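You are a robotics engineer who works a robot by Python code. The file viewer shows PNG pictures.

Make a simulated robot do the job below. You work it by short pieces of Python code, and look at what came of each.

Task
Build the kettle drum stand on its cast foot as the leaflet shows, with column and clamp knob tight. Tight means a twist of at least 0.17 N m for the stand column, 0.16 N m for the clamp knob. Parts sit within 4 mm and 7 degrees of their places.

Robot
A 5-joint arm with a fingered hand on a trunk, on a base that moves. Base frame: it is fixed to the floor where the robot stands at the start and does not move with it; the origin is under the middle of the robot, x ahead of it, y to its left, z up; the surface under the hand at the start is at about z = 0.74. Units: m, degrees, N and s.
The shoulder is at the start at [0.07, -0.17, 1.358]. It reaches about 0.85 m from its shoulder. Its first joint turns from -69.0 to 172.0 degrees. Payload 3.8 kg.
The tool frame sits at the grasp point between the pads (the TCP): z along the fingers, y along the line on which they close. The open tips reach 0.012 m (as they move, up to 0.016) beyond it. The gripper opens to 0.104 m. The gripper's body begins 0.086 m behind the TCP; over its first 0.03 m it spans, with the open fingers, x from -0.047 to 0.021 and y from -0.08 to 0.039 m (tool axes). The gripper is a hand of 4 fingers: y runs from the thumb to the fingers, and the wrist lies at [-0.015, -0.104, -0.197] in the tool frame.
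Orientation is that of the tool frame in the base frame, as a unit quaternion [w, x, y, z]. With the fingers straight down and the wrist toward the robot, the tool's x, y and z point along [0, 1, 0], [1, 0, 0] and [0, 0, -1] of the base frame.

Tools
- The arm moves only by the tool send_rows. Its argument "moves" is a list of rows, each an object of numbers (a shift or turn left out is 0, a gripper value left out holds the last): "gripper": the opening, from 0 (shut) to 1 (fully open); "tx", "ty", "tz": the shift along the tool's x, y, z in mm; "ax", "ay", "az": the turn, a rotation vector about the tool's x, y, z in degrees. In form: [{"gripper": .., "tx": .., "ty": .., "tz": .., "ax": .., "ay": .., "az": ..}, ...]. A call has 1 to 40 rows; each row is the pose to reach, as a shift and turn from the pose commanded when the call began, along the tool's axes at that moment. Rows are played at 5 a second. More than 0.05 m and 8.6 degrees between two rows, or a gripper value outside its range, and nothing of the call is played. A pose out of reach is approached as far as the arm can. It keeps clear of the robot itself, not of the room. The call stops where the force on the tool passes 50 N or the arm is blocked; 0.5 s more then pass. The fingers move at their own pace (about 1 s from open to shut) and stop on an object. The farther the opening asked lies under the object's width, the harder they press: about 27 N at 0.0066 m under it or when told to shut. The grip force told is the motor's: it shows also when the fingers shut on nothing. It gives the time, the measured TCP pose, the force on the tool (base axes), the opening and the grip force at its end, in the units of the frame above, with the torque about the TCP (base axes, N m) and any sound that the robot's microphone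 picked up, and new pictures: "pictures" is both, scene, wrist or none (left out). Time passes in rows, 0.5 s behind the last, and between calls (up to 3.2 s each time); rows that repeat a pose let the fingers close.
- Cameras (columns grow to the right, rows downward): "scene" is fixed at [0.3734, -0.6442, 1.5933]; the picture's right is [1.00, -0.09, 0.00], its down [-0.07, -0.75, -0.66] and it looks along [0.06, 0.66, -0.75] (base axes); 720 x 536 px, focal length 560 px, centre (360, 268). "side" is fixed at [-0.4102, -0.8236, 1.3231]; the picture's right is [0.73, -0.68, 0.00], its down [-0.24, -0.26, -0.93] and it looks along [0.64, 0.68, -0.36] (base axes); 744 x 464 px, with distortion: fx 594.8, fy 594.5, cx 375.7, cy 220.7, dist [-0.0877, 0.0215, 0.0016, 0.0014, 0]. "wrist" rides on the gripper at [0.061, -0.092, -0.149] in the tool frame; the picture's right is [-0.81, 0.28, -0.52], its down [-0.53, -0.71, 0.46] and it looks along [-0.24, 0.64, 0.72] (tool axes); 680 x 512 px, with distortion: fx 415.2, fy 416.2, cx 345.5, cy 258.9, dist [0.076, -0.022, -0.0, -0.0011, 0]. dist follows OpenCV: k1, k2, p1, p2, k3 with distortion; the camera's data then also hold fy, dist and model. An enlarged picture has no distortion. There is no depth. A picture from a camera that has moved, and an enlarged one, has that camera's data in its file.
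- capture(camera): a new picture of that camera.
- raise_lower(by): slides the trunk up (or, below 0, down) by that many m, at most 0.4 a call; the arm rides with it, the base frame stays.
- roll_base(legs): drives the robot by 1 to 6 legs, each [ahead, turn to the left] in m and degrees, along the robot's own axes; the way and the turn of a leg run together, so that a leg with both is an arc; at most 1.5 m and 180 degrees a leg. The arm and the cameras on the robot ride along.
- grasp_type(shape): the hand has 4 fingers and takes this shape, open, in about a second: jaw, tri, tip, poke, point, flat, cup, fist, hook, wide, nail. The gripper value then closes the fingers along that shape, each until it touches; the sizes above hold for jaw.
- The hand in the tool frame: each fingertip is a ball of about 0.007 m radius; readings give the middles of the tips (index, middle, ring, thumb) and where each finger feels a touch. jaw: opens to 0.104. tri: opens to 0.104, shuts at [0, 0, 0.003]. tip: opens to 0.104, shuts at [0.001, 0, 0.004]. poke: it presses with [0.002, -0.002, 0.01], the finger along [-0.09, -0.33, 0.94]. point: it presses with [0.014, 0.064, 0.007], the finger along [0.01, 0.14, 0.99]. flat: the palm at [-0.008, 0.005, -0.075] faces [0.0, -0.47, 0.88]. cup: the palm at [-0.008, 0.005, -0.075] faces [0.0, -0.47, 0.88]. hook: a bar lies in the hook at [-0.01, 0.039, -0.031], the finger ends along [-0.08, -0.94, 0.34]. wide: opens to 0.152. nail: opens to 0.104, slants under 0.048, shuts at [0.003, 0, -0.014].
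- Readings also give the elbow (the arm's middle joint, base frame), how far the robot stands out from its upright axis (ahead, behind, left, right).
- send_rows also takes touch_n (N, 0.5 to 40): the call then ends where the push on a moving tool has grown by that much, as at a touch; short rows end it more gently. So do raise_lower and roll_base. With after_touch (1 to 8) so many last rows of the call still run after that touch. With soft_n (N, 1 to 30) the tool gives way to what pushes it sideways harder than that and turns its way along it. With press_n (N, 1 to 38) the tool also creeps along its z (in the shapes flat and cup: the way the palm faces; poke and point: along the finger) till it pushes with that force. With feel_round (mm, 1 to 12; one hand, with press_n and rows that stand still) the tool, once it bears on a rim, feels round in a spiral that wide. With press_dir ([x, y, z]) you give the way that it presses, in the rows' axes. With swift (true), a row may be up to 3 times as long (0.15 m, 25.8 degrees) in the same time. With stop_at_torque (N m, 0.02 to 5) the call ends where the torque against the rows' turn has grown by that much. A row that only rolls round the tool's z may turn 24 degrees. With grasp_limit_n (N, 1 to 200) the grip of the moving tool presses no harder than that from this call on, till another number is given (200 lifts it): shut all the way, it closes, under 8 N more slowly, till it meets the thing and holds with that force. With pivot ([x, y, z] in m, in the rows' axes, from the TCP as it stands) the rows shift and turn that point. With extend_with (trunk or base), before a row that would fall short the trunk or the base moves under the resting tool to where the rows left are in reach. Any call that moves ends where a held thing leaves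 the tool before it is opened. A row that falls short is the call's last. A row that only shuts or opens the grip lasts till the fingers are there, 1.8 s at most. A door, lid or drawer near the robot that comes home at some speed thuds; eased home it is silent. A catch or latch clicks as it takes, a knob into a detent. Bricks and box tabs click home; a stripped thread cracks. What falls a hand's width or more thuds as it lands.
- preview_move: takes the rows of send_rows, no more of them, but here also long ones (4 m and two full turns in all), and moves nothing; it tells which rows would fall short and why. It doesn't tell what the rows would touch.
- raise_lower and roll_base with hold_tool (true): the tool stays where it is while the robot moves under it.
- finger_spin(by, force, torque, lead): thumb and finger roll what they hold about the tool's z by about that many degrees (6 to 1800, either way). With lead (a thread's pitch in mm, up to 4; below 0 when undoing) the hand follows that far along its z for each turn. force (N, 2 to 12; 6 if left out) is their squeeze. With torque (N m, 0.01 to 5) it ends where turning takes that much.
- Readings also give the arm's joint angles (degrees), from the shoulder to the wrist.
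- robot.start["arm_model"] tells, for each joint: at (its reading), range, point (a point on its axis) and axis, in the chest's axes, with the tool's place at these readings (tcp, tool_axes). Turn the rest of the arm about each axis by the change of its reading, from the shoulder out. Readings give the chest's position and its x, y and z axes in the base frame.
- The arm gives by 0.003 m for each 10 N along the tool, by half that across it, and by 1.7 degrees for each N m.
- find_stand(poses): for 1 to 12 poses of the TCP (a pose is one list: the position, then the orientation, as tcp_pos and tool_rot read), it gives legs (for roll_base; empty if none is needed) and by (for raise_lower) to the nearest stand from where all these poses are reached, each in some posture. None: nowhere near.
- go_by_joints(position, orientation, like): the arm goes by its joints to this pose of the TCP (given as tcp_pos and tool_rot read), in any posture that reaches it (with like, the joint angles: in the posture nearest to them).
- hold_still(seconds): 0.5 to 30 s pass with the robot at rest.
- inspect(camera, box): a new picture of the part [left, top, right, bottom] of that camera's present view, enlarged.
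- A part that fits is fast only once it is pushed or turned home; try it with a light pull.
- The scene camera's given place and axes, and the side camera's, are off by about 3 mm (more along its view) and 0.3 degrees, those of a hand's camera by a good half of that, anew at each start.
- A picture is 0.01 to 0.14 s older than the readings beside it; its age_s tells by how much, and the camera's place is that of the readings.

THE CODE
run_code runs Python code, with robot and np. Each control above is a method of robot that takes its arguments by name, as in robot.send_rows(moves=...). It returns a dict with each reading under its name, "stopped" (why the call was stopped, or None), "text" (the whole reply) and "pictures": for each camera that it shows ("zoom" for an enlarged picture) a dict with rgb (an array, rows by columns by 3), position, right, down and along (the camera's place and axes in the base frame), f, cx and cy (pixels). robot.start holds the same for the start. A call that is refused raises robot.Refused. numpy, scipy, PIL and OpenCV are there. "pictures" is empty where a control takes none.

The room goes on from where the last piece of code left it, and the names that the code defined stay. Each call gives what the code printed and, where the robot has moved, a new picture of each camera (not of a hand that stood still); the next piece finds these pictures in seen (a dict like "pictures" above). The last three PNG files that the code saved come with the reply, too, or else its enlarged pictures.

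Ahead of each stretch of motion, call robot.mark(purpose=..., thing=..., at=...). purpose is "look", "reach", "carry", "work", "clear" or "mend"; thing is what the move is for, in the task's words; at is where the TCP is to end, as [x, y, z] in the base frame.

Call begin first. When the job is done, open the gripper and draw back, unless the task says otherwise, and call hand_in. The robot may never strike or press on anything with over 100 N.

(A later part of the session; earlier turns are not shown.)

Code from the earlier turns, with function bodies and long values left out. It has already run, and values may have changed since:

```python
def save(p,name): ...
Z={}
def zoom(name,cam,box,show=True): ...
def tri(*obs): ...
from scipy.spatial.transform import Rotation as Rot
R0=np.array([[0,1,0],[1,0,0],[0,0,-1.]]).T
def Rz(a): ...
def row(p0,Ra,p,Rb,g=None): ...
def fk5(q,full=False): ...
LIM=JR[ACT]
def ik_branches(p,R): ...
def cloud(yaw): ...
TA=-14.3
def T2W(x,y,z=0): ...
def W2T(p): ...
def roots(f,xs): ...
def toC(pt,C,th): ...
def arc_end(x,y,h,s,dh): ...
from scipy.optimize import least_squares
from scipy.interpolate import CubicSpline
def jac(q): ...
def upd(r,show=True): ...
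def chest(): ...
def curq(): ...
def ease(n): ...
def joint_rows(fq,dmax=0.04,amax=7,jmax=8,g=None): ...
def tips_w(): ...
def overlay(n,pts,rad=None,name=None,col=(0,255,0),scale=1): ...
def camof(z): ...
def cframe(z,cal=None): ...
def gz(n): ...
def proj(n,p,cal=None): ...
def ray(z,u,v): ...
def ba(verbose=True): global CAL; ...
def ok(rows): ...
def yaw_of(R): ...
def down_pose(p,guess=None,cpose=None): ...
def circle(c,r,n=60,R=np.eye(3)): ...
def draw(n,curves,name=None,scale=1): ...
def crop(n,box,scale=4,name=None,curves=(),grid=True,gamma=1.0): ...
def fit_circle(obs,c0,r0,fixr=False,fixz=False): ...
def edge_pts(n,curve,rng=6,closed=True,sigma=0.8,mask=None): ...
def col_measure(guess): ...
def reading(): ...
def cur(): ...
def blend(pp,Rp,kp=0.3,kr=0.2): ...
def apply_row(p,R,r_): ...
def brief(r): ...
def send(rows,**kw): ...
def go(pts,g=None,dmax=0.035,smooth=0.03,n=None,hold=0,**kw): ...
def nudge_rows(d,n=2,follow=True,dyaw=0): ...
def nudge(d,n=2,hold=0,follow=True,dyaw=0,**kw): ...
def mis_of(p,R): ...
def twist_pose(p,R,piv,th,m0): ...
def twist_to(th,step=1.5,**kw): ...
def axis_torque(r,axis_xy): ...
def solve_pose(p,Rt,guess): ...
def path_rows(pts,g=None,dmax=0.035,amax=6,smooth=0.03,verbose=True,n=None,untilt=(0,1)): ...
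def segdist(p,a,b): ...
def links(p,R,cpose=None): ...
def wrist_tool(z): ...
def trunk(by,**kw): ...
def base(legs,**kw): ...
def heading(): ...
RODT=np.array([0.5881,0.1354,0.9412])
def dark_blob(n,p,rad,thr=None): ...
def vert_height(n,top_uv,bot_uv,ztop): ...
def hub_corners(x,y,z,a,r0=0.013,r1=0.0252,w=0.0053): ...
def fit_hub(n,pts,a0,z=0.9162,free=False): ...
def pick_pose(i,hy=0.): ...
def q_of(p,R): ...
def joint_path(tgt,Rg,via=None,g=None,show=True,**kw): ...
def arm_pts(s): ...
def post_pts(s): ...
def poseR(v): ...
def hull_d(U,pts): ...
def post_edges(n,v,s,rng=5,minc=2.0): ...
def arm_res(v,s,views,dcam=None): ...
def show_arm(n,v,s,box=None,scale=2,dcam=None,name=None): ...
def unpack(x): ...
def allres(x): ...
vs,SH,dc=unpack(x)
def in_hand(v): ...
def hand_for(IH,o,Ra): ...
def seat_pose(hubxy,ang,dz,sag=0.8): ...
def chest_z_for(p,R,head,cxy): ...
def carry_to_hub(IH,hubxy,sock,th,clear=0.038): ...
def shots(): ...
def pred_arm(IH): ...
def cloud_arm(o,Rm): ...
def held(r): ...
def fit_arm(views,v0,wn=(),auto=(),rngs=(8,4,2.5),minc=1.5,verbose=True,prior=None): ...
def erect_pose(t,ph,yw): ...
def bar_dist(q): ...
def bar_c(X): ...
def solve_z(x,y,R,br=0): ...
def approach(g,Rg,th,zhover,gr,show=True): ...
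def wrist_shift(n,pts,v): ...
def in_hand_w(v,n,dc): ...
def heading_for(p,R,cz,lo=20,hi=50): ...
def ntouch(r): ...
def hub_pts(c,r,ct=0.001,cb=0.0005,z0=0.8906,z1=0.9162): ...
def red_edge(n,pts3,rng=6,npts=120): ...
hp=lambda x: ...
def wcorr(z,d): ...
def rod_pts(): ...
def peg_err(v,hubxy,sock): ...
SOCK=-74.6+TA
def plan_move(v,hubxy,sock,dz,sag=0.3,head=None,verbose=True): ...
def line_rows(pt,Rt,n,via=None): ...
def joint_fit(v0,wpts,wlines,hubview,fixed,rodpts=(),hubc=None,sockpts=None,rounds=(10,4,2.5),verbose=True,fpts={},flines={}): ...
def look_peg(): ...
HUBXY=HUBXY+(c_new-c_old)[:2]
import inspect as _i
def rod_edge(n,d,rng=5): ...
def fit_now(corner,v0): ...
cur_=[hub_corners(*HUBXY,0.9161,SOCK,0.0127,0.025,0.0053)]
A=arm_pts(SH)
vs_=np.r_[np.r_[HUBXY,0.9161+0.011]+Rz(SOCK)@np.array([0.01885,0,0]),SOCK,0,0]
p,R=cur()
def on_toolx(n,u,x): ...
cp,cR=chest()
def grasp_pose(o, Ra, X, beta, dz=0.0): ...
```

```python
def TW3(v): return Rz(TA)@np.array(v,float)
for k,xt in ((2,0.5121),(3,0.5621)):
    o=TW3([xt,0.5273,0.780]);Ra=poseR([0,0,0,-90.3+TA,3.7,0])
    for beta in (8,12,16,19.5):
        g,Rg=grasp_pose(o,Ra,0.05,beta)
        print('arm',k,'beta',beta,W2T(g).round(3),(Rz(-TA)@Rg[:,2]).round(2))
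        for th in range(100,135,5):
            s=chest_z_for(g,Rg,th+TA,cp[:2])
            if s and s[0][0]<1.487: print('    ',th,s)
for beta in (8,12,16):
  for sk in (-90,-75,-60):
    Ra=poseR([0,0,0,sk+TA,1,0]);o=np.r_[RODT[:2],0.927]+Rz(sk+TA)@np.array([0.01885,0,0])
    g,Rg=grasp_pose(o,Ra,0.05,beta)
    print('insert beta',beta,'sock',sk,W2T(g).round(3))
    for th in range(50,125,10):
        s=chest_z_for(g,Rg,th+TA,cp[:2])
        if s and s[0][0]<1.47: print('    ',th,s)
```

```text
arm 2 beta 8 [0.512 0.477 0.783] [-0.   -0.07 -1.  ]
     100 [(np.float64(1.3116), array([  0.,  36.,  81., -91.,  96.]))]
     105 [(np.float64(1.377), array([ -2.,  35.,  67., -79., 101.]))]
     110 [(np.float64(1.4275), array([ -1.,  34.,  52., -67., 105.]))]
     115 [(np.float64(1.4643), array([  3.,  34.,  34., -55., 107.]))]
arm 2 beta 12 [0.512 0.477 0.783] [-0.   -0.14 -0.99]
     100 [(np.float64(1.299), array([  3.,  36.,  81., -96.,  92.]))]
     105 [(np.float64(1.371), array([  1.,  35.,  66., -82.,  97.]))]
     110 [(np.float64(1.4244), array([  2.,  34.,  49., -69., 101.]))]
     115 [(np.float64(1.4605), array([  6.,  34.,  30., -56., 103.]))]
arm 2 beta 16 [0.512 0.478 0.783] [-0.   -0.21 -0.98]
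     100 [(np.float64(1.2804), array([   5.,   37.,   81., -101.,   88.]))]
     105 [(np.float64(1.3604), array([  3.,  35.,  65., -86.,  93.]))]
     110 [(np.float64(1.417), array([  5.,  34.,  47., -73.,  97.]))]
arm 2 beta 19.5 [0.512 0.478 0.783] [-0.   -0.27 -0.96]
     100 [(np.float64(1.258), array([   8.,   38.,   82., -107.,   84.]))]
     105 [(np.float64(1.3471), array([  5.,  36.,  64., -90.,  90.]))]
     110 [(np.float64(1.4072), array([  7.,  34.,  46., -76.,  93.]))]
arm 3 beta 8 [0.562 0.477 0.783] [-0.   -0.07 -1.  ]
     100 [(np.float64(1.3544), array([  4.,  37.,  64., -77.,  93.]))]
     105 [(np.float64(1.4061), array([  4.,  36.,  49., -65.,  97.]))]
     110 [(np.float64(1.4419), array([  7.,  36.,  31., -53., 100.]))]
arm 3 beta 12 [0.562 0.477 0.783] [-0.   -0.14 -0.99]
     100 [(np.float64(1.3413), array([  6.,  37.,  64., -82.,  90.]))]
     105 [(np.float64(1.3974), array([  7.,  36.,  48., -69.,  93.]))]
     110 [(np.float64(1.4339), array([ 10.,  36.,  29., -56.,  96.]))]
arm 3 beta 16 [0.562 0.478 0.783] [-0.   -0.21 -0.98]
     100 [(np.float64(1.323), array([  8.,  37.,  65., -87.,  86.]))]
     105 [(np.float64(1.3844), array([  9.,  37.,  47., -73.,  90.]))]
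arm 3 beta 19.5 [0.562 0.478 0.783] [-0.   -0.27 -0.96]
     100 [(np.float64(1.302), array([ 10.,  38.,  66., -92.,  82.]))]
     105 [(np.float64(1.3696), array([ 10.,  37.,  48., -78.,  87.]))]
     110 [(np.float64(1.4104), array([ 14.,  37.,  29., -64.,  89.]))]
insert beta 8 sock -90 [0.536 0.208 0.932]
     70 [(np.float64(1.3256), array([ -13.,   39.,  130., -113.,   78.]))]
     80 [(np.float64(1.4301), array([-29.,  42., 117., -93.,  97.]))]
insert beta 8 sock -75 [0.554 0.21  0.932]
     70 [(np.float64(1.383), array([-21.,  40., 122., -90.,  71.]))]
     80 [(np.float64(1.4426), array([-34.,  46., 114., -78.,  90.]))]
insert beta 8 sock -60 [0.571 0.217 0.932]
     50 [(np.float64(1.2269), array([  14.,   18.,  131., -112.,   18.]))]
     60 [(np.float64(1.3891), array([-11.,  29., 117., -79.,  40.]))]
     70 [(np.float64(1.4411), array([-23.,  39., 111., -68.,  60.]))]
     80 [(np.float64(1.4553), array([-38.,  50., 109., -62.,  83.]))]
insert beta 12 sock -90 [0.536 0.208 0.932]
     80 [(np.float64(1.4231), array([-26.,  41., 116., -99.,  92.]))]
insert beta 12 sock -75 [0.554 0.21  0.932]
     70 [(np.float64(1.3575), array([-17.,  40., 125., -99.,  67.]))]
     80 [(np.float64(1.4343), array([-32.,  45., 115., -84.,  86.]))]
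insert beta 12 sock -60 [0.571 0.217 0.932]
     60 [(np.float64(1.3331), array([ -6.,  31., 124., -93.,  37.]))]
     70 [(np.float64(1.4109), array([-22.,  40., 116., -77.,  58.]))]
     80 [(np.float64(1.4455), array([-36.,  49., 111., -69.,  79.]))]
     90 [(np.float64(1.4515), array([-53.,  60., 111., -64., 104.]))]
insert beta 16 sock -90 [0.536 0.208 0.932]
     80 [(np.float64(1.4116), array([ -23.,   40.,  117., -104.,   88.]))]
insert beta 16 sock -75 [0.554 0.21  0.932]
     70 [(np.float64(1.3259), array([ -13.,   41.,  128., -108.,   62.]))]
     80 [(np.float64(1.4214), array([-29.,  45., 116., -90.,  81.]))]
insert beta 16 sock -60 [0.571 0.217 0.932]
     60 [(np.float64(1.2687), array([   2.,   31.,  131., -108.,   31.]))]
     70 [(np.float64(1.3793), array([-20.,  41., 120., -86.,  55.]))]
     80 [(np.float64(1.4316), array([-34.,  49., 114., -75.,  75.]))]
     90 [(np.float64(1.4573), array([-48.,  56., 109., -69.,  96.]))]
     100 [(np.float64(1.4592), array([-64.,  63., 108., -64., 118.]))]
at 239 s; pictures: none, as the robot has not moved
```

```python
AX=np.array([0.5882,0.1355])
def thumb_pose(tp,cpose,guess,tip=np.array([0,-0.06,0.002]),Rt=None):
    Rt=R0 if Rt is None else Rt
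    cp,cR=cpose
    def f(a):
        Rr=Rz(a)@Rt;b=ik_branches(cR.T@(tp-Rr@tip-cp),cR.T@Rr);return b[0][1] if b else None
    for w,st in ((6,2.),(40,4.),(130,4.)):
        rs=roots(f,np.arange(guess-w,guess+w+.1,st))
        if rs: break
    if not rs: return None
    a=min(rs,key=lambda v:abs(v-guess));Rr=Rz(a)@Rt;pp=tp-Rr@tip
    q,m,good=ik_branches(cR.T@(pp-cp),cR.T@Rr)[0];return a,pp,Rr,q,good
cp,cR=chest()
for th,cz in ((34.1,1.3285),(34.1,1.40),(50,1.3285),(50,1.40),(78,1.43)):
    print(th,cz);a=th+TA if th<60 else TA
    for ph in (-95,-70,-45,-20,5,25,40):
        tp=np.r_[AX,0.922]+Rz(ph+TA)@np.array([0.065,0,0])
        s=thumb_pose(tp,(np.r_[cp[:2],cz],Rz(th+TA)),a)
        if s is None: print('  none');continue
        a=s[0];f_=s[1]+s[2]@np.array([0,0.06,0]);d=Rz(-TA)@(f_-np.r_[AX,0])
        print('  ',ph,'yaw_t',round(a-TA,1),s[3].round(0),s[4],'fingers r',np.hypot(*d[:2]).round(3),'ang',np.degrees(np.arctan2(d[1],d[0])).round(0),'x_t',W2T(f_)[0].round(3))
```

```text
34.1 1.3285
   -95 yaw_t 44.1 [ 14.  -6. 105. -83. -10.] True fingers r 0.083 ang 13.0 x_t 0.617
   -70 yaw_t 40.6 [ 18.  -4. 100. -81.  -7.] True fingers r 0.115 ang 9.0 x_t 0.65
   -45 yaw_t 40.0 [ 22.  -4.  93. -79.  -6.] True fingers r 0.141 ang 13.0 x_t 0.674
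   -20 yaw_t 41.9 [ 26.  -5.  86. -76.  -7.] True fingers r 0.161 ang 21.0 x_t 0.687
   5 yaw_t 45.6 [ 30.  -7.  80. -74. -10.] True fingers r 0.175 ang 32.0 x_t 0.685
   25 yaw_t 49.4 [ 32.  -9.  77. -72. -13.] True fingers r 0.181 ang 41.0 x_t 0.673
   40 yaw_t 52.6 [ 32. -11.  75. -72. -16.] True fingers r 0.184 ang 48.0 x_t 0.659
34.1 1.4
   -95 yaw_t 42.6 [ 10.  -6.  95. -69.  -9.] True fingers r 0.084 ang 11.0 x_t 0.619
   -70 yaw_t 39.7 [ 14.  -4.  90. -68.  -6.] True fingers r 0.116 ang 8.0 x_t 0.651
   -45 yaw_t 39.3 [ 19.  -3.  83. -65.  -5.] True fingers r 0.142 ang 12.0 x_t 0.675
   -20 yaw_t 41.1 [ 24.  -4.  75. -63.  -7.] True fingers r 0.162 ang 20.0 x_t 0.688
   5 yaw_t 44.5 [ 28.  -6.  69. -60.  -9.] True fingers r 0.175 ang 31.0 x_t 0.687
   25 yaw_t 47.9 [ 30.  -8.  65. -59. -12.] True fingers r 0.182 ang 40.0 x_t 0.676
   40 yaw_t 50.8 [ 31. -10.  63. -58. -14.] True fingers r 0.184 ang 47.0 x_t 0.662
50 1.3285
   -95 yaw_t 25.9 [  5.  16. 116. -87.  28.] True fingers r 0.103 ang -7.0 x_t 0.639
   -70 yaw_t 21.6 [  8.  18. 111. -87.  31.] True fingers r 0.135 ang -7.0 x_t 0.67
   -45 yaw_t 21.1 [ 12.  18. 105. -85.  30.] True fingers r 0.158 ang -1.0 x_t 0.694
   -20 yaw_t 23.8 [ 17.  16.  99. -82.  26.] True fingers r 0.173 ang 9.0 x_t 0.707
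   5 yaw_t 28.7 [ 21.  13.  94. -80.  20.] True fingers r 0.181 ang 20.0 x_t 0.707
   25 yaw_t 33.3 [ 23.  10.  91. -78.  16.] True fingers r 0.185 ang 30.0 x_t 0.696
   40 yaw_t 37.0 [ 24.   8.  90. -78.  12.] True fingers r 0.185 ang 38.0 x_t 0.682
50 1.4
   -95 yaw_t 30.2 [  1.  14. 105. -72.  24.] True fingers r 0.098 ang -3.0 x_t 0.635
   -70 yaw_t 26.4 [  5.  16. 100. -71.  27.] True fingers r 0.13 ang -3.0 x_t 0.666
   -45 yaw_t 25.5 [  9.  16.  94. -70.  27.] True fingers r 0.154 ang 2.0 x_t 0.691
   -20 yaw_t 27.4 [ 14.  14.  88. -68.  23.] True fingers r 0.171 ang 11.0 x_t 0.704
   5 yaw_t 31.3 [ 18.  12.  83. -66.  19.] True fingers r 0.181 ang 22.0 x_t 0.704
   25 yaw_t 35.3 [ 20.   9.  80. -65.  14.] True fingers r 0.184 ang 32.0 x_t 0.693
   40 yaw_t 38.5 [ 21.   7.  79. -64.  11.] True fingers r 0.185 ang 39.0 x_t 0.68
78 1.43
  none
  none
  none
  none
  none
  none
  none
at 239 s; pictures: none, as the robot has not moved
```

```python
def tipw(g): return 0.007+0.053*g
def hand_spheres(g):
    w=tipw(g)
    S_=[((0,-w,0.002),0.008),((0,-w-0.002,-0.012),0.009),((0,-0.012-0.043*g,-0.028),0.012),((0,-0.03-0.02*g,-0.06),0.016),((0.003,-0.035,-0.095),0.022),
        ((-0.028,0.02,-0.036),0.011),((-0.026,-0.003,-0.05),0.011),((-0.025,-0.003,-0.068),0.01),((0.061,-0.092,-0.149),0.035),((-0.012,-0.104,-0.197),0.05),((-0.012,-0.03,-0.12),0.04),((-0.012,0.01,-0.09),0.036)]
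    for x in (0.008,-0.01):
        S_+=[((x,w,0.004),0.008),((x,0.022+0.042*g,-0.012),0.01),((x,0.04+0.022*g,-0.038),0.012),((x,0.03,-0.065),0.013)]
    return np.array([s[0] for s in S_]),np.array([s[1] for s in S_])
def pseg(Pp,a,b):
    t=np.clip((Pp-a)@(b-a)/((b-a)@(b-a)),0,1);return np.linalg.norm(Pp-(a+t[:,None]*(b-a)),axis=1)
def stand_caps(heads):
    C_=[(np.r_[AX,0.75],np.r_[AX,0.89],0.016),(np.r_[AX,0.90],np.r_[AX,0.901],0.033),(np.r_[AX,0.91],np.r_[AX,0.938],0.004)]
    for h in heads:
        f=lambda r_,z:np.r_[AX,z]+Rz(h+TA)@np.array([r_,0,0])
        C_+=[(f(0.018,0.9215),f(0.048,0.9205),0.007),(f(0.048,0.9205),f(0.105,0.937),0.007),(f(0.109,0.935),f(0.110,0.965),0.0105)]
    return C_
def clear_of(p,R,g,caps):
    Sp,Sr=hand_spheres(g);Pp=p+Sp@R.T
    D=np.array([pseg(Pp,a,b)-Sr-r_ for a,b,r_ in caps]);i=np.unravel_index(D.argmin(),D.shape);return round(D.min()*1000,1),int(i[0]),int(i[1])
def check_rows(rows,caps,g0=0.0,every=1):
    p,R=cur();g=g0
    for i,x in enumerate(rows):
        g=x.get('gripper',g);pp,Rp=apply_row(p,R,x);q,m,good=q_of(pp,Rp)
        if i%every==0 or i==len(rows)-1: print(i,W2T(pp).round(3),'tilt',np.degrees(np.arccos(-Rp[2,2])).round(0),'q',q.round(0),'mis',round(m,1),'g',round(g,2),'clear',clear_of(pp,Rp,g,caps))
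GS=0.6;tipS=np.array([0,-tipw(GS),0.002])
arc=lambda ph,z=0.960:np.r_[AX,z]+Rz(ph+TA)@np.array([0.111,0,0])
a,ps,Rs_,qs,good=thumb_pose(arc(-91),chest(),20,tipS);print(a-TA,W2T(ps),qs)
p,R=cur();qa=q_of(p,R)[0]
q1=q_of(p-R[:,2]*0.045+[0,0,0.002],R)[0];print(qa,q1)
a,pu,Ru,qu,good=thumb_pose(arc(-91,1.0)+TW3([-0.025,0,0]),chest(),20,tipS)
for t in np.linspace(0,1,9):
    pp,Rp=fk5(q1+(qu-q1)*t);cp,cR=chest();print(W2T(cp+cR@pp).round(3),np.degrees(np.arccos(-Rp[2,2])).round(0),clear_of(cp+cR@pp,cR@Rp,GS,stand_caps([-74])))
```

```text
34.1281992049779 [0.5667 0.1874 0.962 ] [ 10.0468  -0.0323 119.9951 -93.0582  -0.0545]
[ -7.0024  -7.4557  68.5479  64.887  -28.2861] [-13.8889  -9.6754  74.3229  65.9066 -29.0544]
[0.509 0.186 0.93 ] 90.0 (np.float64(38.0), 5, 16)
[0.558 0.219 0.929] 79.0 (np.float64(14.0), 5, 5)
[0.594 0.244 0.93 ] 68.0 (np.float64(-0.4), 4, 2)
[0.616 0.259 0.934] 57.0 (np.float64(-13.9), 4, 3)
[0.625 0.264 0.942] 45.0 (np.float64(7.6), 5, 10)
[0.621 0.259 0.952] 34.0 (np.float64(23.3), 5, 3)
[0.605 0.244 0.966] 23.0 (np.float64(18.9), 4, 0)
[0.577 0.221 0.982] 11.0 (np.float64(13.7), 5, 0)
[0.54  0.19  1.002] 0.0 (np.float64(30.6), 5, 16)
at 239 s; pictures: none, as the robot has not moved
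```

```python
def cart_joint_path(ctrl,Rg,gf,dmax=0.03,amax=7,jmax=8,wf=lambda t:t,qb=None):
    """TCP on a Bezier curve, wrist joints interpolated, the first three joints solved"""
    p,R=cur();cp,cR=chest();ctrl=np.array([p]+[np.array(c,float) for c in ctrl]);n=len(ctrl)-1
    from math import comb
    B=lambda t:sum(comb(n,i)*t**i*(1-t)**(n-i)*ctrl[i] for i in range(n+1))
    qa=q_of(p,R)[0];qb,m,good=q_of(ctrl[-1],Rg);assert good and abs(m)<1,(qb,m)
    ts=np.linspace(0,1,61);qs=[];q3=qa[:3]
    for t in ts:
        w=qa[3:]+(qb[3:]-qa[3:])*wf(t)
        q3=least_squares(lambda q:(cp+cR@fk5(np.r_[q,w])[0]-B(t))*1000,q3).x;qs.append(np.r_[q3,w])
    cs=CubicSpline(ts,qs);F=[fk5(q) for q in qs];s=[0]
    for i in range(1,len(ts)):
        s.append(s[-1]+max(np.linalg.norm(F[i][0]-F[i-1][0])/dmax,np.degrees(Rot.from_matrix(F[i][1]@F[i-1][1].T).magnitude())/amax,np.abs(qs[i]-qs[i-1]).max()/jmax))
    N=max(1,int(np.ceil(s[-1]*1.26)));tt=np.interp(ease(N)*s[-1],s,ts);rows=[]
    for i,t in enumerate(tt):
        pp,Rp=fk5(cs(t));pw,Rw=cp+cR@pp,cR@Rp
        if i==N-1: pw,Rw=ctrl[-1],Rg
        rows.append(row(p,R,pw,Rw,None if gf is None else gf((i+1)/N)))
    return rows
p,R=cur()
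rows=cart_joint_path([p+TW3([-0.03,0,0.005]),p+TW3([-0.01,0.0,0.05]),ps],Rs_,lambda t:GS,jmax=11)
rows=[dict(gripper=0.3),dict(gripper=0.5)]+rows
check_rows(rows,stand_caps([-74]),every=1);print(ok(rows))
```

```text
0 [0.547 0.206 0.93 ] tilt 91.0 q [ -7.  -7.  69.  65. -28.] mis 0.1 g 0.3 clear (np.float64(6.5), 4, 0)
1 [0.547 0.206 0.93 ] tilt 91.0 q [ -7.  -7.  69.  65. -28.] mis 0.1 g 0.5 clear (np.float64(16.7), 4, 0)
2 [0.545 0.206 0.93 ] tilt 88.0 q [ -9.  -8.  73.  60. -27.] mis 0.0 g 0.6 clear (np.float64(22.2), 4, 0)
3 [0.542 0.206 0.931] tilt 84.0 q [-12.  -9.  78.  54. -26.] mis 0.0 g 0.6 clear (np.float64(22.9), 4, 0)
4 [0.539 0.206 0.933] tilt 80.0 q [-14. -10.  84.  47. -25.] mis 0.0 g 0.6 clear (np.float64(23.9), 4, 0)
5 [0.536 0.206 0.935] tilt 75.0 q [-17. -11.  90.  39. -24.] mis 0.0 g 0.6 clear (np.float64(24.3), 5, 16)
6 [0.534 0.206 0.938] tilt 70.0 q [-19. -11.  96.  30. -22.] mis 0.0 g 0.6 clear (np.float64(24.4), 5, 16)
7 [0.533 0.206 0.941] tilt 64.0 q [-20. -12. 102.  20. -20.] mis 0.0 g 0.6 clear (np.float64(24.5), 5, 16)
8 [0.532 0.206 0.945] tilt 59.0 q [-21. -13. 108.  10. -18.] mis 0.0 g 0.6 clear (np.float64(24.4), 5, 5)
9 [0.533 0.205 0.949] tilt 54.0 q [-21. -12. 113.  -0. -17.] mis 0.0 g 0.6 clear (np.float64(22.7), 5, 5)
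10 [0.534 0.204 0.953] tilt 48.0 q [-21. -11. 117. -11. -15.] mis 0.0 g 0.6 clear (np.float64(21.3), 5, 5)
11 [0.536 0.203 0.957] tilt 43.0 q [-19. -10. 121. -22. -13.] mis 0.0 g 0.6 clear (np.float64(20.5), 5, 5)
12 [0.539 0.202 0.96 ] tilt 38.0 q [-17.  -8. 124. -32. -11.] mis 0.0 g 0.6 clear (np.float64(20.3), 5, 5)
13 [0.543 0.2   0.963] tilt 33.0 q [-14.  -7. 126. -43.  -9.] mis 0.0 g 0.6 clear (np.float64(20.5), 5, 5)
14 [0.547 0.199 0.965] tilt 27.0 q [-10.  -5. 127. -53.  -7.] mis -0.0 g 0.6 clear (np.float64(21.0), 5, 5)
15 [0.551 0.196 0.966] tilt 22.0 q [ -6.  -4. 127. -62.  -6.] mis -0.0 g 0.6 clear (np.float64(21.6), 5, 5)
16 [0.555 0.194 0.966] tilt 17.0 q [ -2.  -2. 127. -71.  -4.] mis -0.0 g 0.6 clear (np.float64(22.2), 5, 5)
17 [0.559 0.192 0.965] tilt 11.0 q [  2.  -2. 125. -79.  -3.] mis -0.0 g 0.6 clear (np.float64(19.8), 5, 0)
18 [0.562 0.19  0.964] tilt 7.0 q [  5.  -1. 124. -85.  -2.] mis -0.0 g 0.6 clear (np.float64(17.5), 5, 0)
19 [0.565 0.189 0.963] tilt 3.0 q [  8.  -0. 122. -90.  -1.] mis -0.0 g 0.6 clear (np.float64(15.6), 5, 0)
20 [0.567 0.187 0.962] tilt 0.0 q [ 10.  -0. 120. -93.  -0.] mis -0.0 g 0.6 clear (np.float64(14.2), 5, 0)
would fall short: row 6, 7, 8, 9, 10, 11, 12, 13, 14, 15, 16, 17, 18, 19, 20, 21 (row 6: the arm would meet the robot's body; short by 0.002 m and 3.0 degrees; another posture of the arm reaches the last pose; with extend_with the robot looks for a place from which the rows are in reach)
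fingertips at the last pose, as now bent (base frame): [[0.599, 0.053, 0.958], [0.606, 0.036, 0.959], [0.601, 0.016, 1.028], [0.583, 0.037, 0.959]]
False
at 239 s; pictures: scene, wrist, side
```

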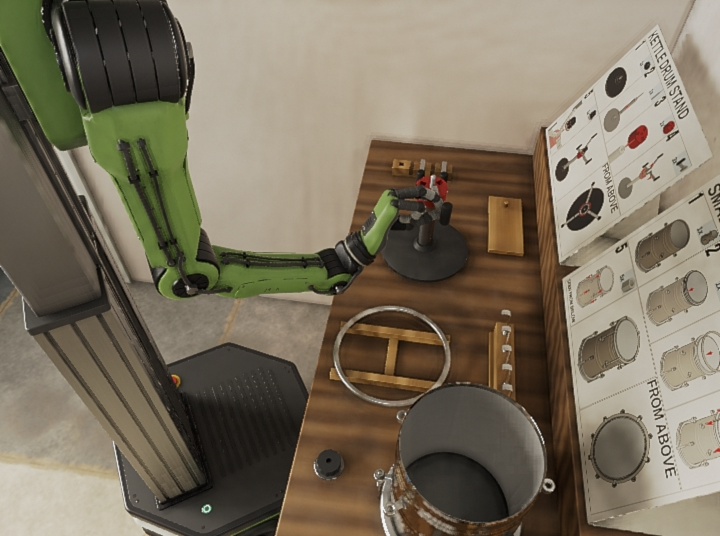

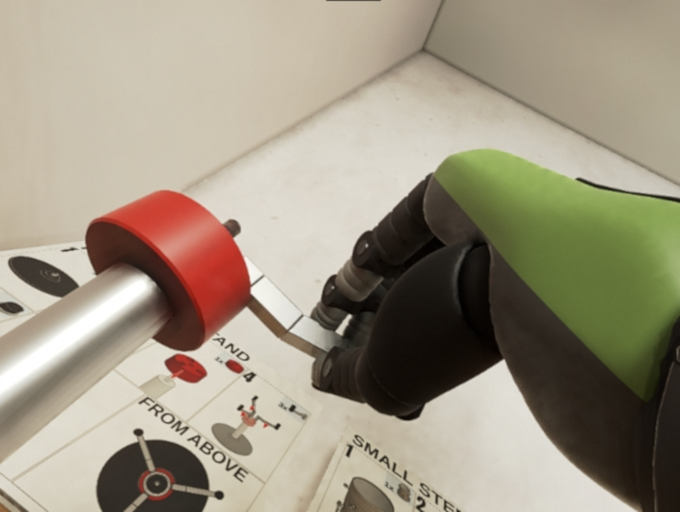

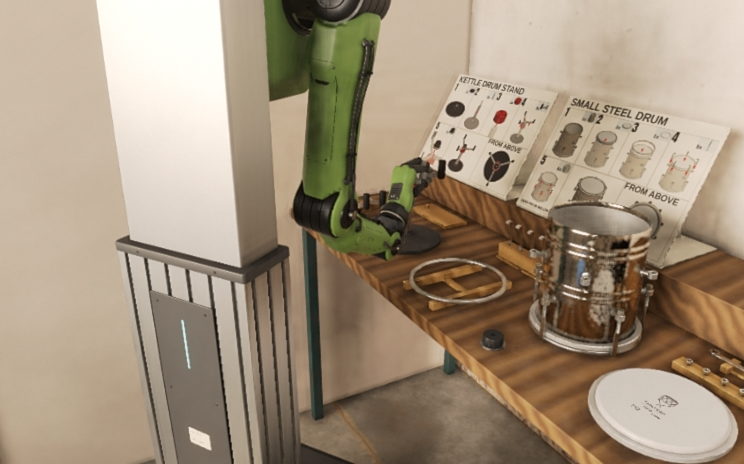

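```python
p,R=cur()
rows=cart_joint_path([p+TW3([-0.012,-0.003,0.006]),p+TW3([0.0,-0.008,0.05]),ps],Rs_,lambda t:GS,jmax=11,wf=lambda t:np.array([t,1-(1-t)**2.5]))
rows=[dict(gripper=0.3),dict(gripper=0.5)]+rows
check_rows(rows,stand_caps([-74]),every=2);print(ok(rows))
```

```text
0 [0.547 0.206 0.93 ] tilt 91.0 q [ -7.  -7.  69.  65. -28.] mis 0.1 g 0.3 clear (np.float64(6.5), 4, 0)
2 [0.546 0.206 0.93 ] tilt 88.0 q [ -9.  -8.  72.  60. -26.] mis 0.0 g 0.6 clear (np.float64(21.6), 5, 16)
4 [0.544 0.205 0.933] tilt 80.0 q [-13.  -8.  83.  48. -21.] mis 0.0 g 0.6 clear (np.float64(20.0), 5, 16)
6 [0.543 0.204 0.938] tilt 71.0 q [-17.  -9.  94.  31. -15.] mis 0.0 g 0.6 clear (np.float64(16.7), 5, 5)
8 [0.543 0.202 0.945] tilt 60.0 q [-20.  -8. 106.  11. -10.] mis 0.0 g 0.6 clear (np.float64(12.0), 5, 5)
10 [0.545 0.2   0.953] tilt 49.0 q [-20.  -7. 116. -10.  -6.] mis 0.0 g 0.6 clear (np.float64(11.1), 5, 5)
12 [0.548 0.198 0.96 ] tilt 39.0 q [-16.  -5. 123. -31.  -3.] mis 0.0 g 0.6 clear (np.float64(14.4), 5, 5)
14 [0.553 0.195 0.965] tilt 28.0 q [-10.  -3. 127. -52.  -1.] mis -0.0 g 0.6 clear (np.float64(18.9), 5, 5)
16 [0.559 0.192 0.966] tilt 17.0 q [ -2.  -1. 127. -71.  -0.] mis -0.0 g 0.6 clear (np.float64(19.7), 5, 0)
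18 [0.564 0.189 0.964] tilt 7.0 q [  5.  -0. 124. -85.  -0.] mis -0.0 g 0.6 clear (np.float64(16.5), 5, 0)
20 [0.567 0.187 0.962] tilt 0.0 q [ 10.  -0. 120. -93.  -0.] mis -0.0 g 0.6 clear (np.float64(14.2), 5, 0)
would fall short: row 9, 10, 11, 12, 13, 14, 15, 16, 17, 18, 19, 20, 21 (row 9: the arm would meet the robot's body; short by 0.002 m and 3.0 degrees; another posture of the arm reaches the last pose; with extend_with the robot looks for a place from which the rows are in reach)
fingertips at the last pose, as now bent (base frame): [[0.599, 0.053, 0.958], [0.606, 0.036, 0.959], [0.601, 0.016, 1.028], [0.583, 0.037, 0.959]]
False
at 239 s; pictures: scene, wrist, side
```

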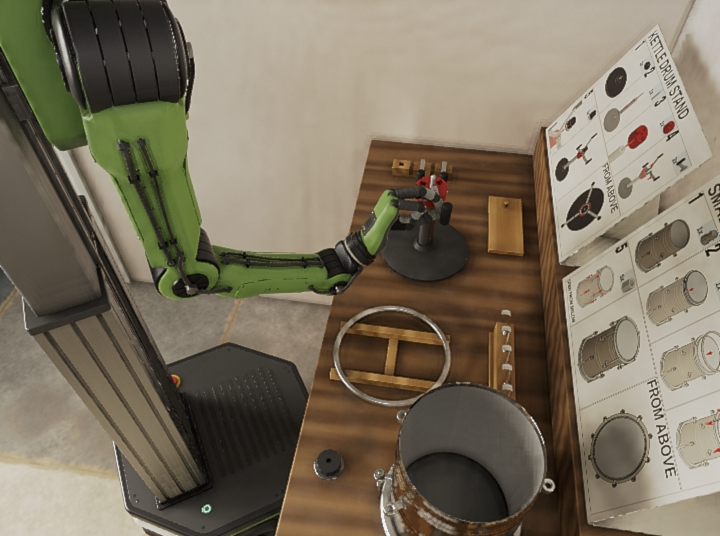

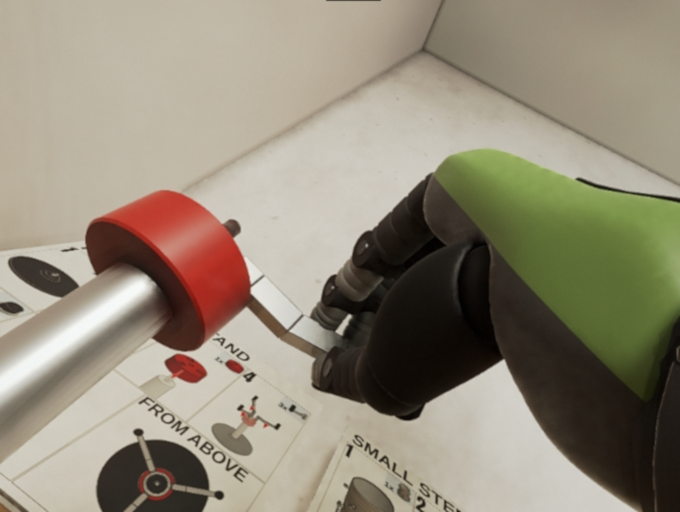

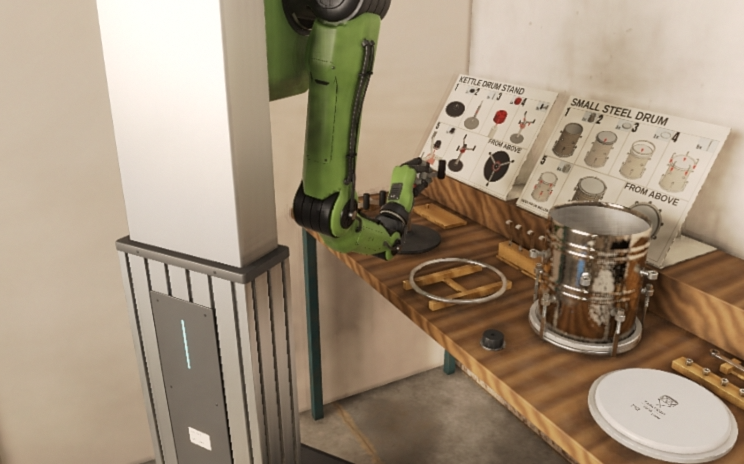

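```python
p,R=cur();caps=stand_caps([-74])
def minclear(rows,caps,g0=0,skip=0):
    p,R=cur();g=g0;o=[]
    for x in rows[skip:]:
        g=x.get('gripper',g);o.append(clear_of(*apply_row(p,R,x),g,caps))
    return min(o)
for c1,c2,ov in (([-0.012,-0.003,0.006],[0,-0.008,0.05],0.6),([-0.012,-0.003,0.01],[0,-0.008,0.07],0.9),([-0.005,-0.003,0.02],[0.005,-0.012,0.08],0.6),([-0.02,-0.01,0.01],[0,-0.02,0.07],0.6)):
    rows=cart_joint_path([p+TW3(c1),p+TW3(c2),ps],Rs_,lambda t:GS,jmax=11,wf=lambda t:np.array([t,1-(1-t)**2.5+ov*t*(1-t)]))
    print(minclear(rows,caps),min(q_of(*apply_row(p,R,x))[0][1] for x in rows[5:]).round(1),robot.preview_move(moves=rows)['text'][:90])
```

```text
(np.float64(8.9), 5, 5) -8.2 would fall short: row 8, 9, 10, 11, 12, 13, 14, 15, 16, 17, 18, 19, 20 (row 8: the arm wou
(np.float64(12.9), 5, 5) -8.1 would fall short: row 8, 9, 10, 11, 12, 13, 14, 15, 16, 17, 18, 19, 20 (row 8: the arm wou
(np.float64(12.2), 4, 0) -7.8 would fall short: row 8, 9, 10, 11, 12, 13, 14, 15, 16, 17, 18, 19, 20 (row 8: the arm wou
(np.float64(14.2), 5, 0) -8.1 would fall short: row 7, 8, 9, 10, 11, 12, 13, 14, 15, 16, 17, 18, 19, 20 (row 7: the arm
at 239 s; pictures: scene, wrist, side
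```

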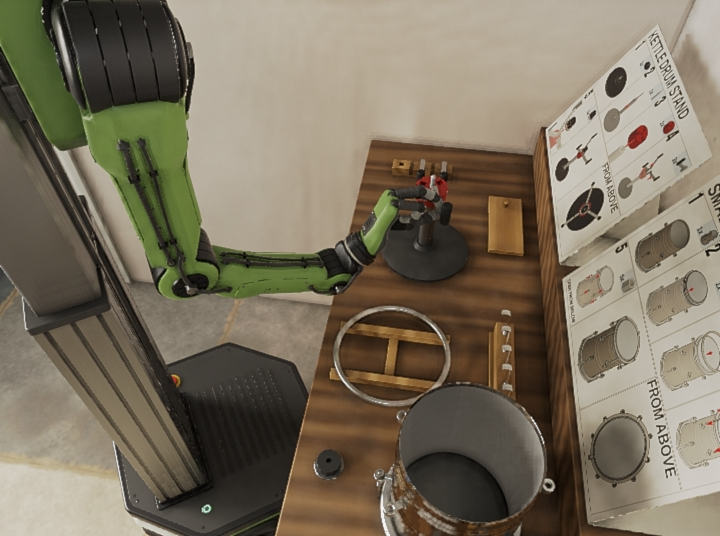

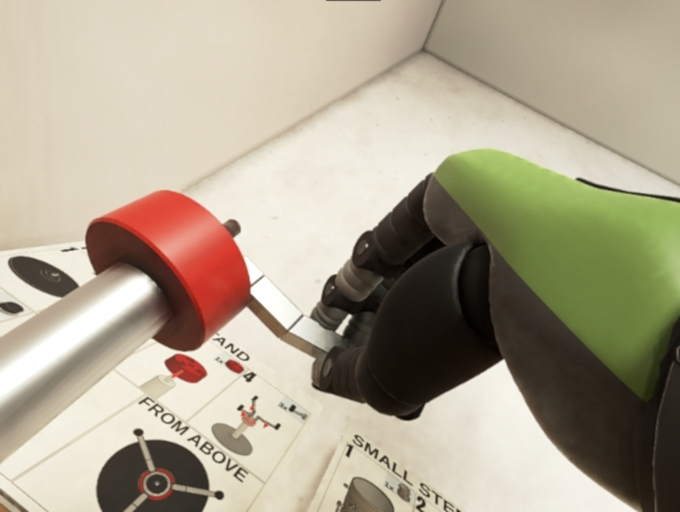

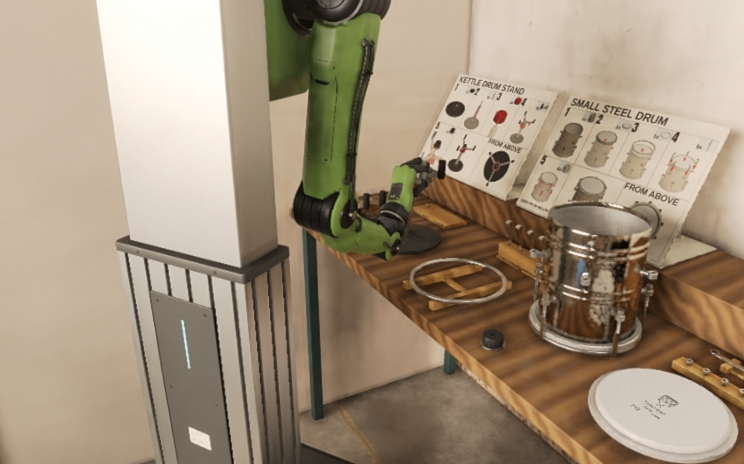

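```python
p,R=cur()
import re
def firstfail(rows):
    t=robot.preview_move(moves=rows)['text']
    m=re.search(r'would fall short: row (\d+)',t);return None if not m else int(m.group(1))
for c1,c2,ov in (([-0.012,-0.003,0.01],[0,-0.008,0.07],0.9),([-0.012,-0.003,0.01],[0,-0.008,0.07],2.0),([-0.012,-0.003,0.01],[0,-0.008,0.07],3.0),([-0.01,-0.003,0.03],[0.02,-0.02,0.13],1.5),([-0.01,-0.01,0.05],[0.03,-0.03,0.15],1.5)):
    rows=cart_joint_path([p+TW3(c1),p+TW3(c2),ps],Rs_,lambda t:GS,jmax=11,wf=lambda t:np.array([t,1-(1-t)**2.5+ov*t*(1-t)]))
    k=firstfail(rows)
    print(minclear(rows,caps),k,len(rows),[] if k is None else [q_of(*apply_row(p,R,x))[0].round(1) for x in rows[k-2:k]])
```

```text
(np.float64(12.9), 5, 5) 8 20 [array([-19.6,  -7.9, 103.8,  16.4,  -5.9]), array([-20.2,  -7.5, 109.3,   6.2,  -3. ])]
(np.float64(9.6), 5, 5) 9 21 [array([-19.8,  -6.7, 105.2,  13.5,   1.8]), array([-20.2,  -6.1, 110.6,   3.3,   5.2])]
(np.float64(6.7), 5, 5) 9 22 [array([-19. ,  -6.1, 101.1,  20.3,   4.8]), array([-19.9,  -5.5, 106.6,  10.5,   9.2])]
(np.float64(7.9), 4, 0) 8 21 [array([-19.2,  -6.8, 104.6,  18.6,  -3.2]), array([-19.8,  -6. , 110.4,   8.7,   0.2])]
(np.float64(4.8), 4, 0) 8 21 [array([-19.6,  -5.6, 107.4,  17. ,  -2.5]), array([-20.1,  -4.4, 113.2,   7. ,   0.7])]
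at 239 s; pictures: scene, wrist, side
```

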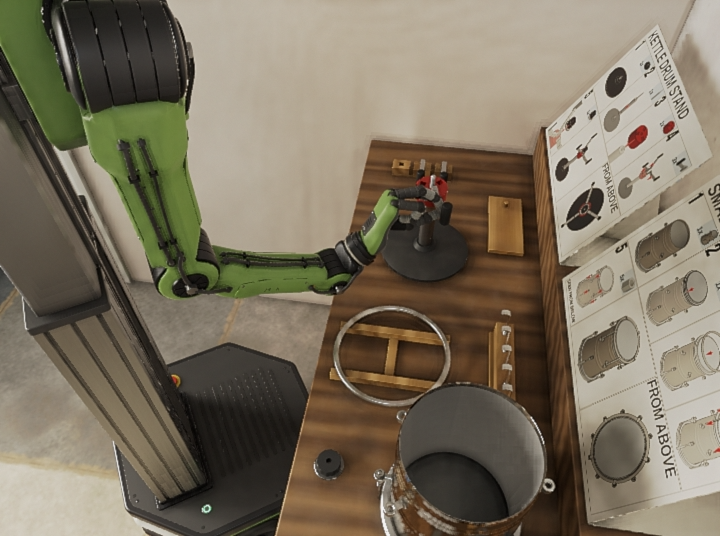

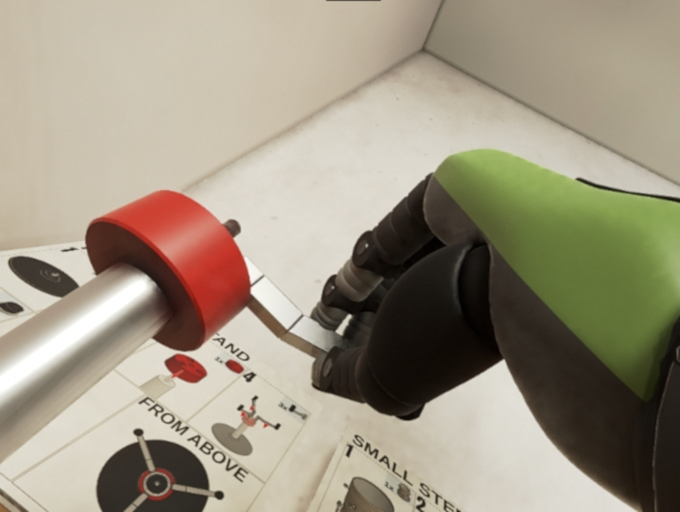

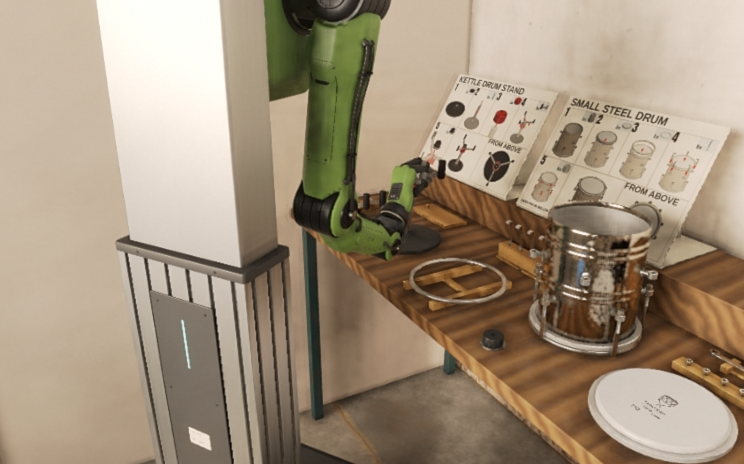

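```python
from math import comb
from scipy.optimize import minimize
cp,cR=chest();p,R=cur();qa=q_of(p,R)[0]
def evalpath(x):
    ctrl=np.array([p,p+TW3(x[:3]*0.01),p+TW3(x[3:6]*0.01),ps]);q3=qa[:3];cl=[];pen=0
    for t in np.linspace(0,1,13)[1:]:
        B=sum(comb(3,i)*t**i*(1-t)**(3-i)*ctrl[i] for i in range(4))
        w=qa[3:]+(qs[3:]-qa[3:])*np.array([t,t+x[6]*t*(1-t)])
        q3=least_squares(lambda q:(cp+cR@fk5(np.r_[q,w])[0]-B)*1000,q3,xtol=1e-4).x
        pp,Rp=fk5(np.r_[q3,w]);cl.append(clear_of(cp+cR@pp,cR@Rp,GS,caps)[0])
        pen+=max(0,-18.8-q3[0])*10+max(0,-8.8-q3[1])*10
    return -min(cl)+pen
so=minimize(evalpath,[0.5,0,1,1.5,-0.5,6,1.0],method='Nelder-Mead',options=dict(maxfev=350,initial_simplex=np.array([0.5,0,1,1.5,-0.5,6,1.0])+np.vstack([np.zeros(7),np.eye(7)])))
print(so.x.round(2),so.fun);x=so.x
rows=cart_joint_path([p+TW3(x[:3]*0.01),p+TW3(x[3:6]*0.01),ps],Rs_,lambda t:GS,jmax=11,wf=lambda t:np.array([t,t+x[6]*t*(1-t)]))
rows=[dict(gripper=0.3),dict(gripper=0.5),dict(gripper=GS)]+rows
check_rows(rows,caps,every=2);print(firstfail(rows))
```

```text
[-0.24  0.2   1.24  1.04 -0.08  6.27  1.06] -11.3
0 [0.547 0.206 0.93 ] tilt 91.0 q [ -7.  -7.  69.  65. -28.] mis 0.1 g 0.3 clear (np.float64(6.5), 4, 0)
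2 [0.547 0.206 0.93 ] tilt 91.0 q [ -7.  -7.  69.  65. -28.] mis 0.1 g 0.6 clear (np.float64(21.9), 4, 0)
4 [0.547 0.207 0.933] tilt 84.0 q [-11.  -8.  78.  54. -24.] mis 0.0 g 0.6 clear (np.float64(19.8), 4, 0)
6 [0.547 0.207 0.938] tilt 76.0 q [-15.  -9.  89.  38. -19.] mis 0.0 g 0.6 clear (np.float64(16.2), 4, 0)
8 [0.548 0.207 0.947] tilt 66.0 q [-18.  -9. 101.  20. -14.] mis 0.0 g 0.6 clear (np.float64(11.7), 5, 5)
10 [0.551 0.206 0.956] tilt 55.0 q [-19.  -8. 112.  -1.  -9.] mis 0.0 g 0.6 clear (np.float64(11.2), 4, 0)
12 [0.554 0.204 0.965] tilt 44.0 q [-17.  -6. 120. -22.  -5.] mis 0.0 g 0.6 clear (np.float64(14.2), 4, 0)
14 [0.558 0.2   0.97 ] tilt 34.0 q [-12.  -4. 125. -43.  -2.] mis -0.0 g 0.6 clear (np.float64(18.7), 5, 0)
16 [0.561 0.196 0.971] tilt 22.0 q [ -5.  -2. 127. -63.  -1.] mis -0.0 g 0.6 clear (np.float64(16.7), 5, 0)
18 [0.564 0.192 0.968] tilt 12.0 q [  3.  -1. 125. -79.  -0.] mis -0.0 g 0.6 clear (np.float64(15.3), 5, 0)
20 [0.566 0.189 0.964] tilt 3.0 q [  8.  -0. 122. -90.  -0.] mis -0.0 g 0.6 clear (np.float64(14.4), 5, 0)
21 [0.567 0.187 0.962] tilt 0.0 q [ 10.  -0. 120. -93.  -0.] mis -0.0 g 0.6 clear (np.float64(14.2), 5, 0)
None
at 239 s; pictures: scene, wrist, side
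```

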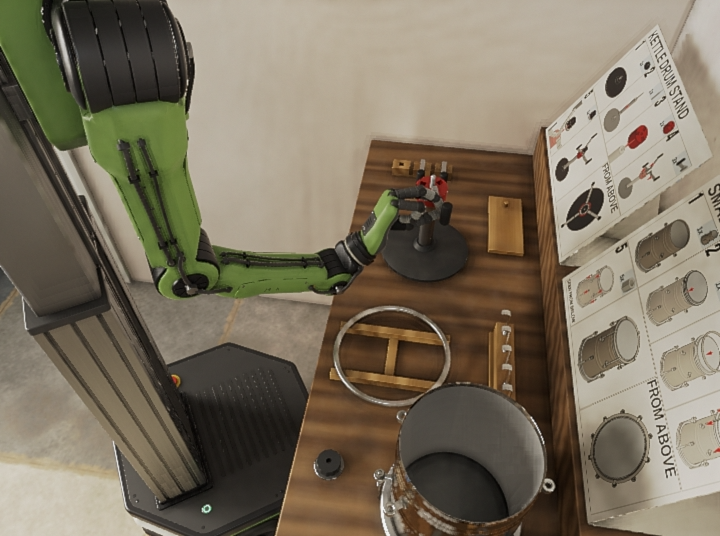

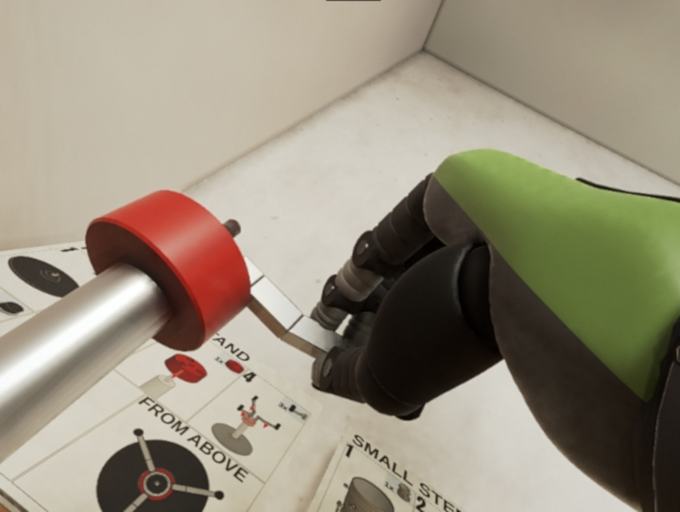

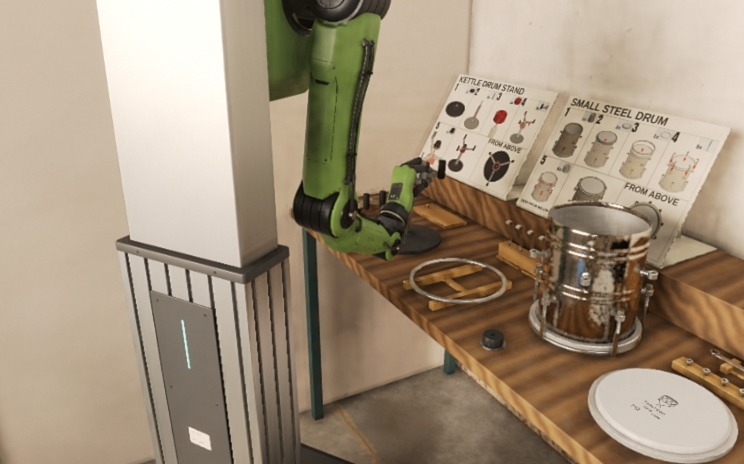

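```python
robot.mark(purpose='clear',thing='arm 1',at=[float(v) for v in cur()[0]])
r=send([dict(gripper=0.3),dict(gripper=0.5),dict(gripper=GS)])
zoom('o_sc','scene',[380,135,500,224]);zoom('o_sd','side',[350,115,474,192]);zoom('o_wh','wrist',[40,170,400,441])
```

```text
t 240.8 stopped: None | tcp [0.5827 0.0646 0.9309] yaw 93.9 z-axis [0.999 0.034 0.01 ] F [0.0, 0.2, -0.9] T [-0.02, -0.05, 0.02] w 0.0618 gf 0.1
    mean force: [0.05, -0.21, 0.46]
    fingertips: [[0.0084, 0.0378, 0.0042], [-0.0087, 0.038, 0.0037], [-0.0254, -0.0079, -0.0562], [0.0, -0.0392, 0.0033]]
    joint angles: [-7.0, -7.4, 0.0, 69.0, 0.0, 64.5, -28.3]
at 241 s; pictures: scene, wrist, side, o_sc.png, o_sd.png, o_wh.png
```

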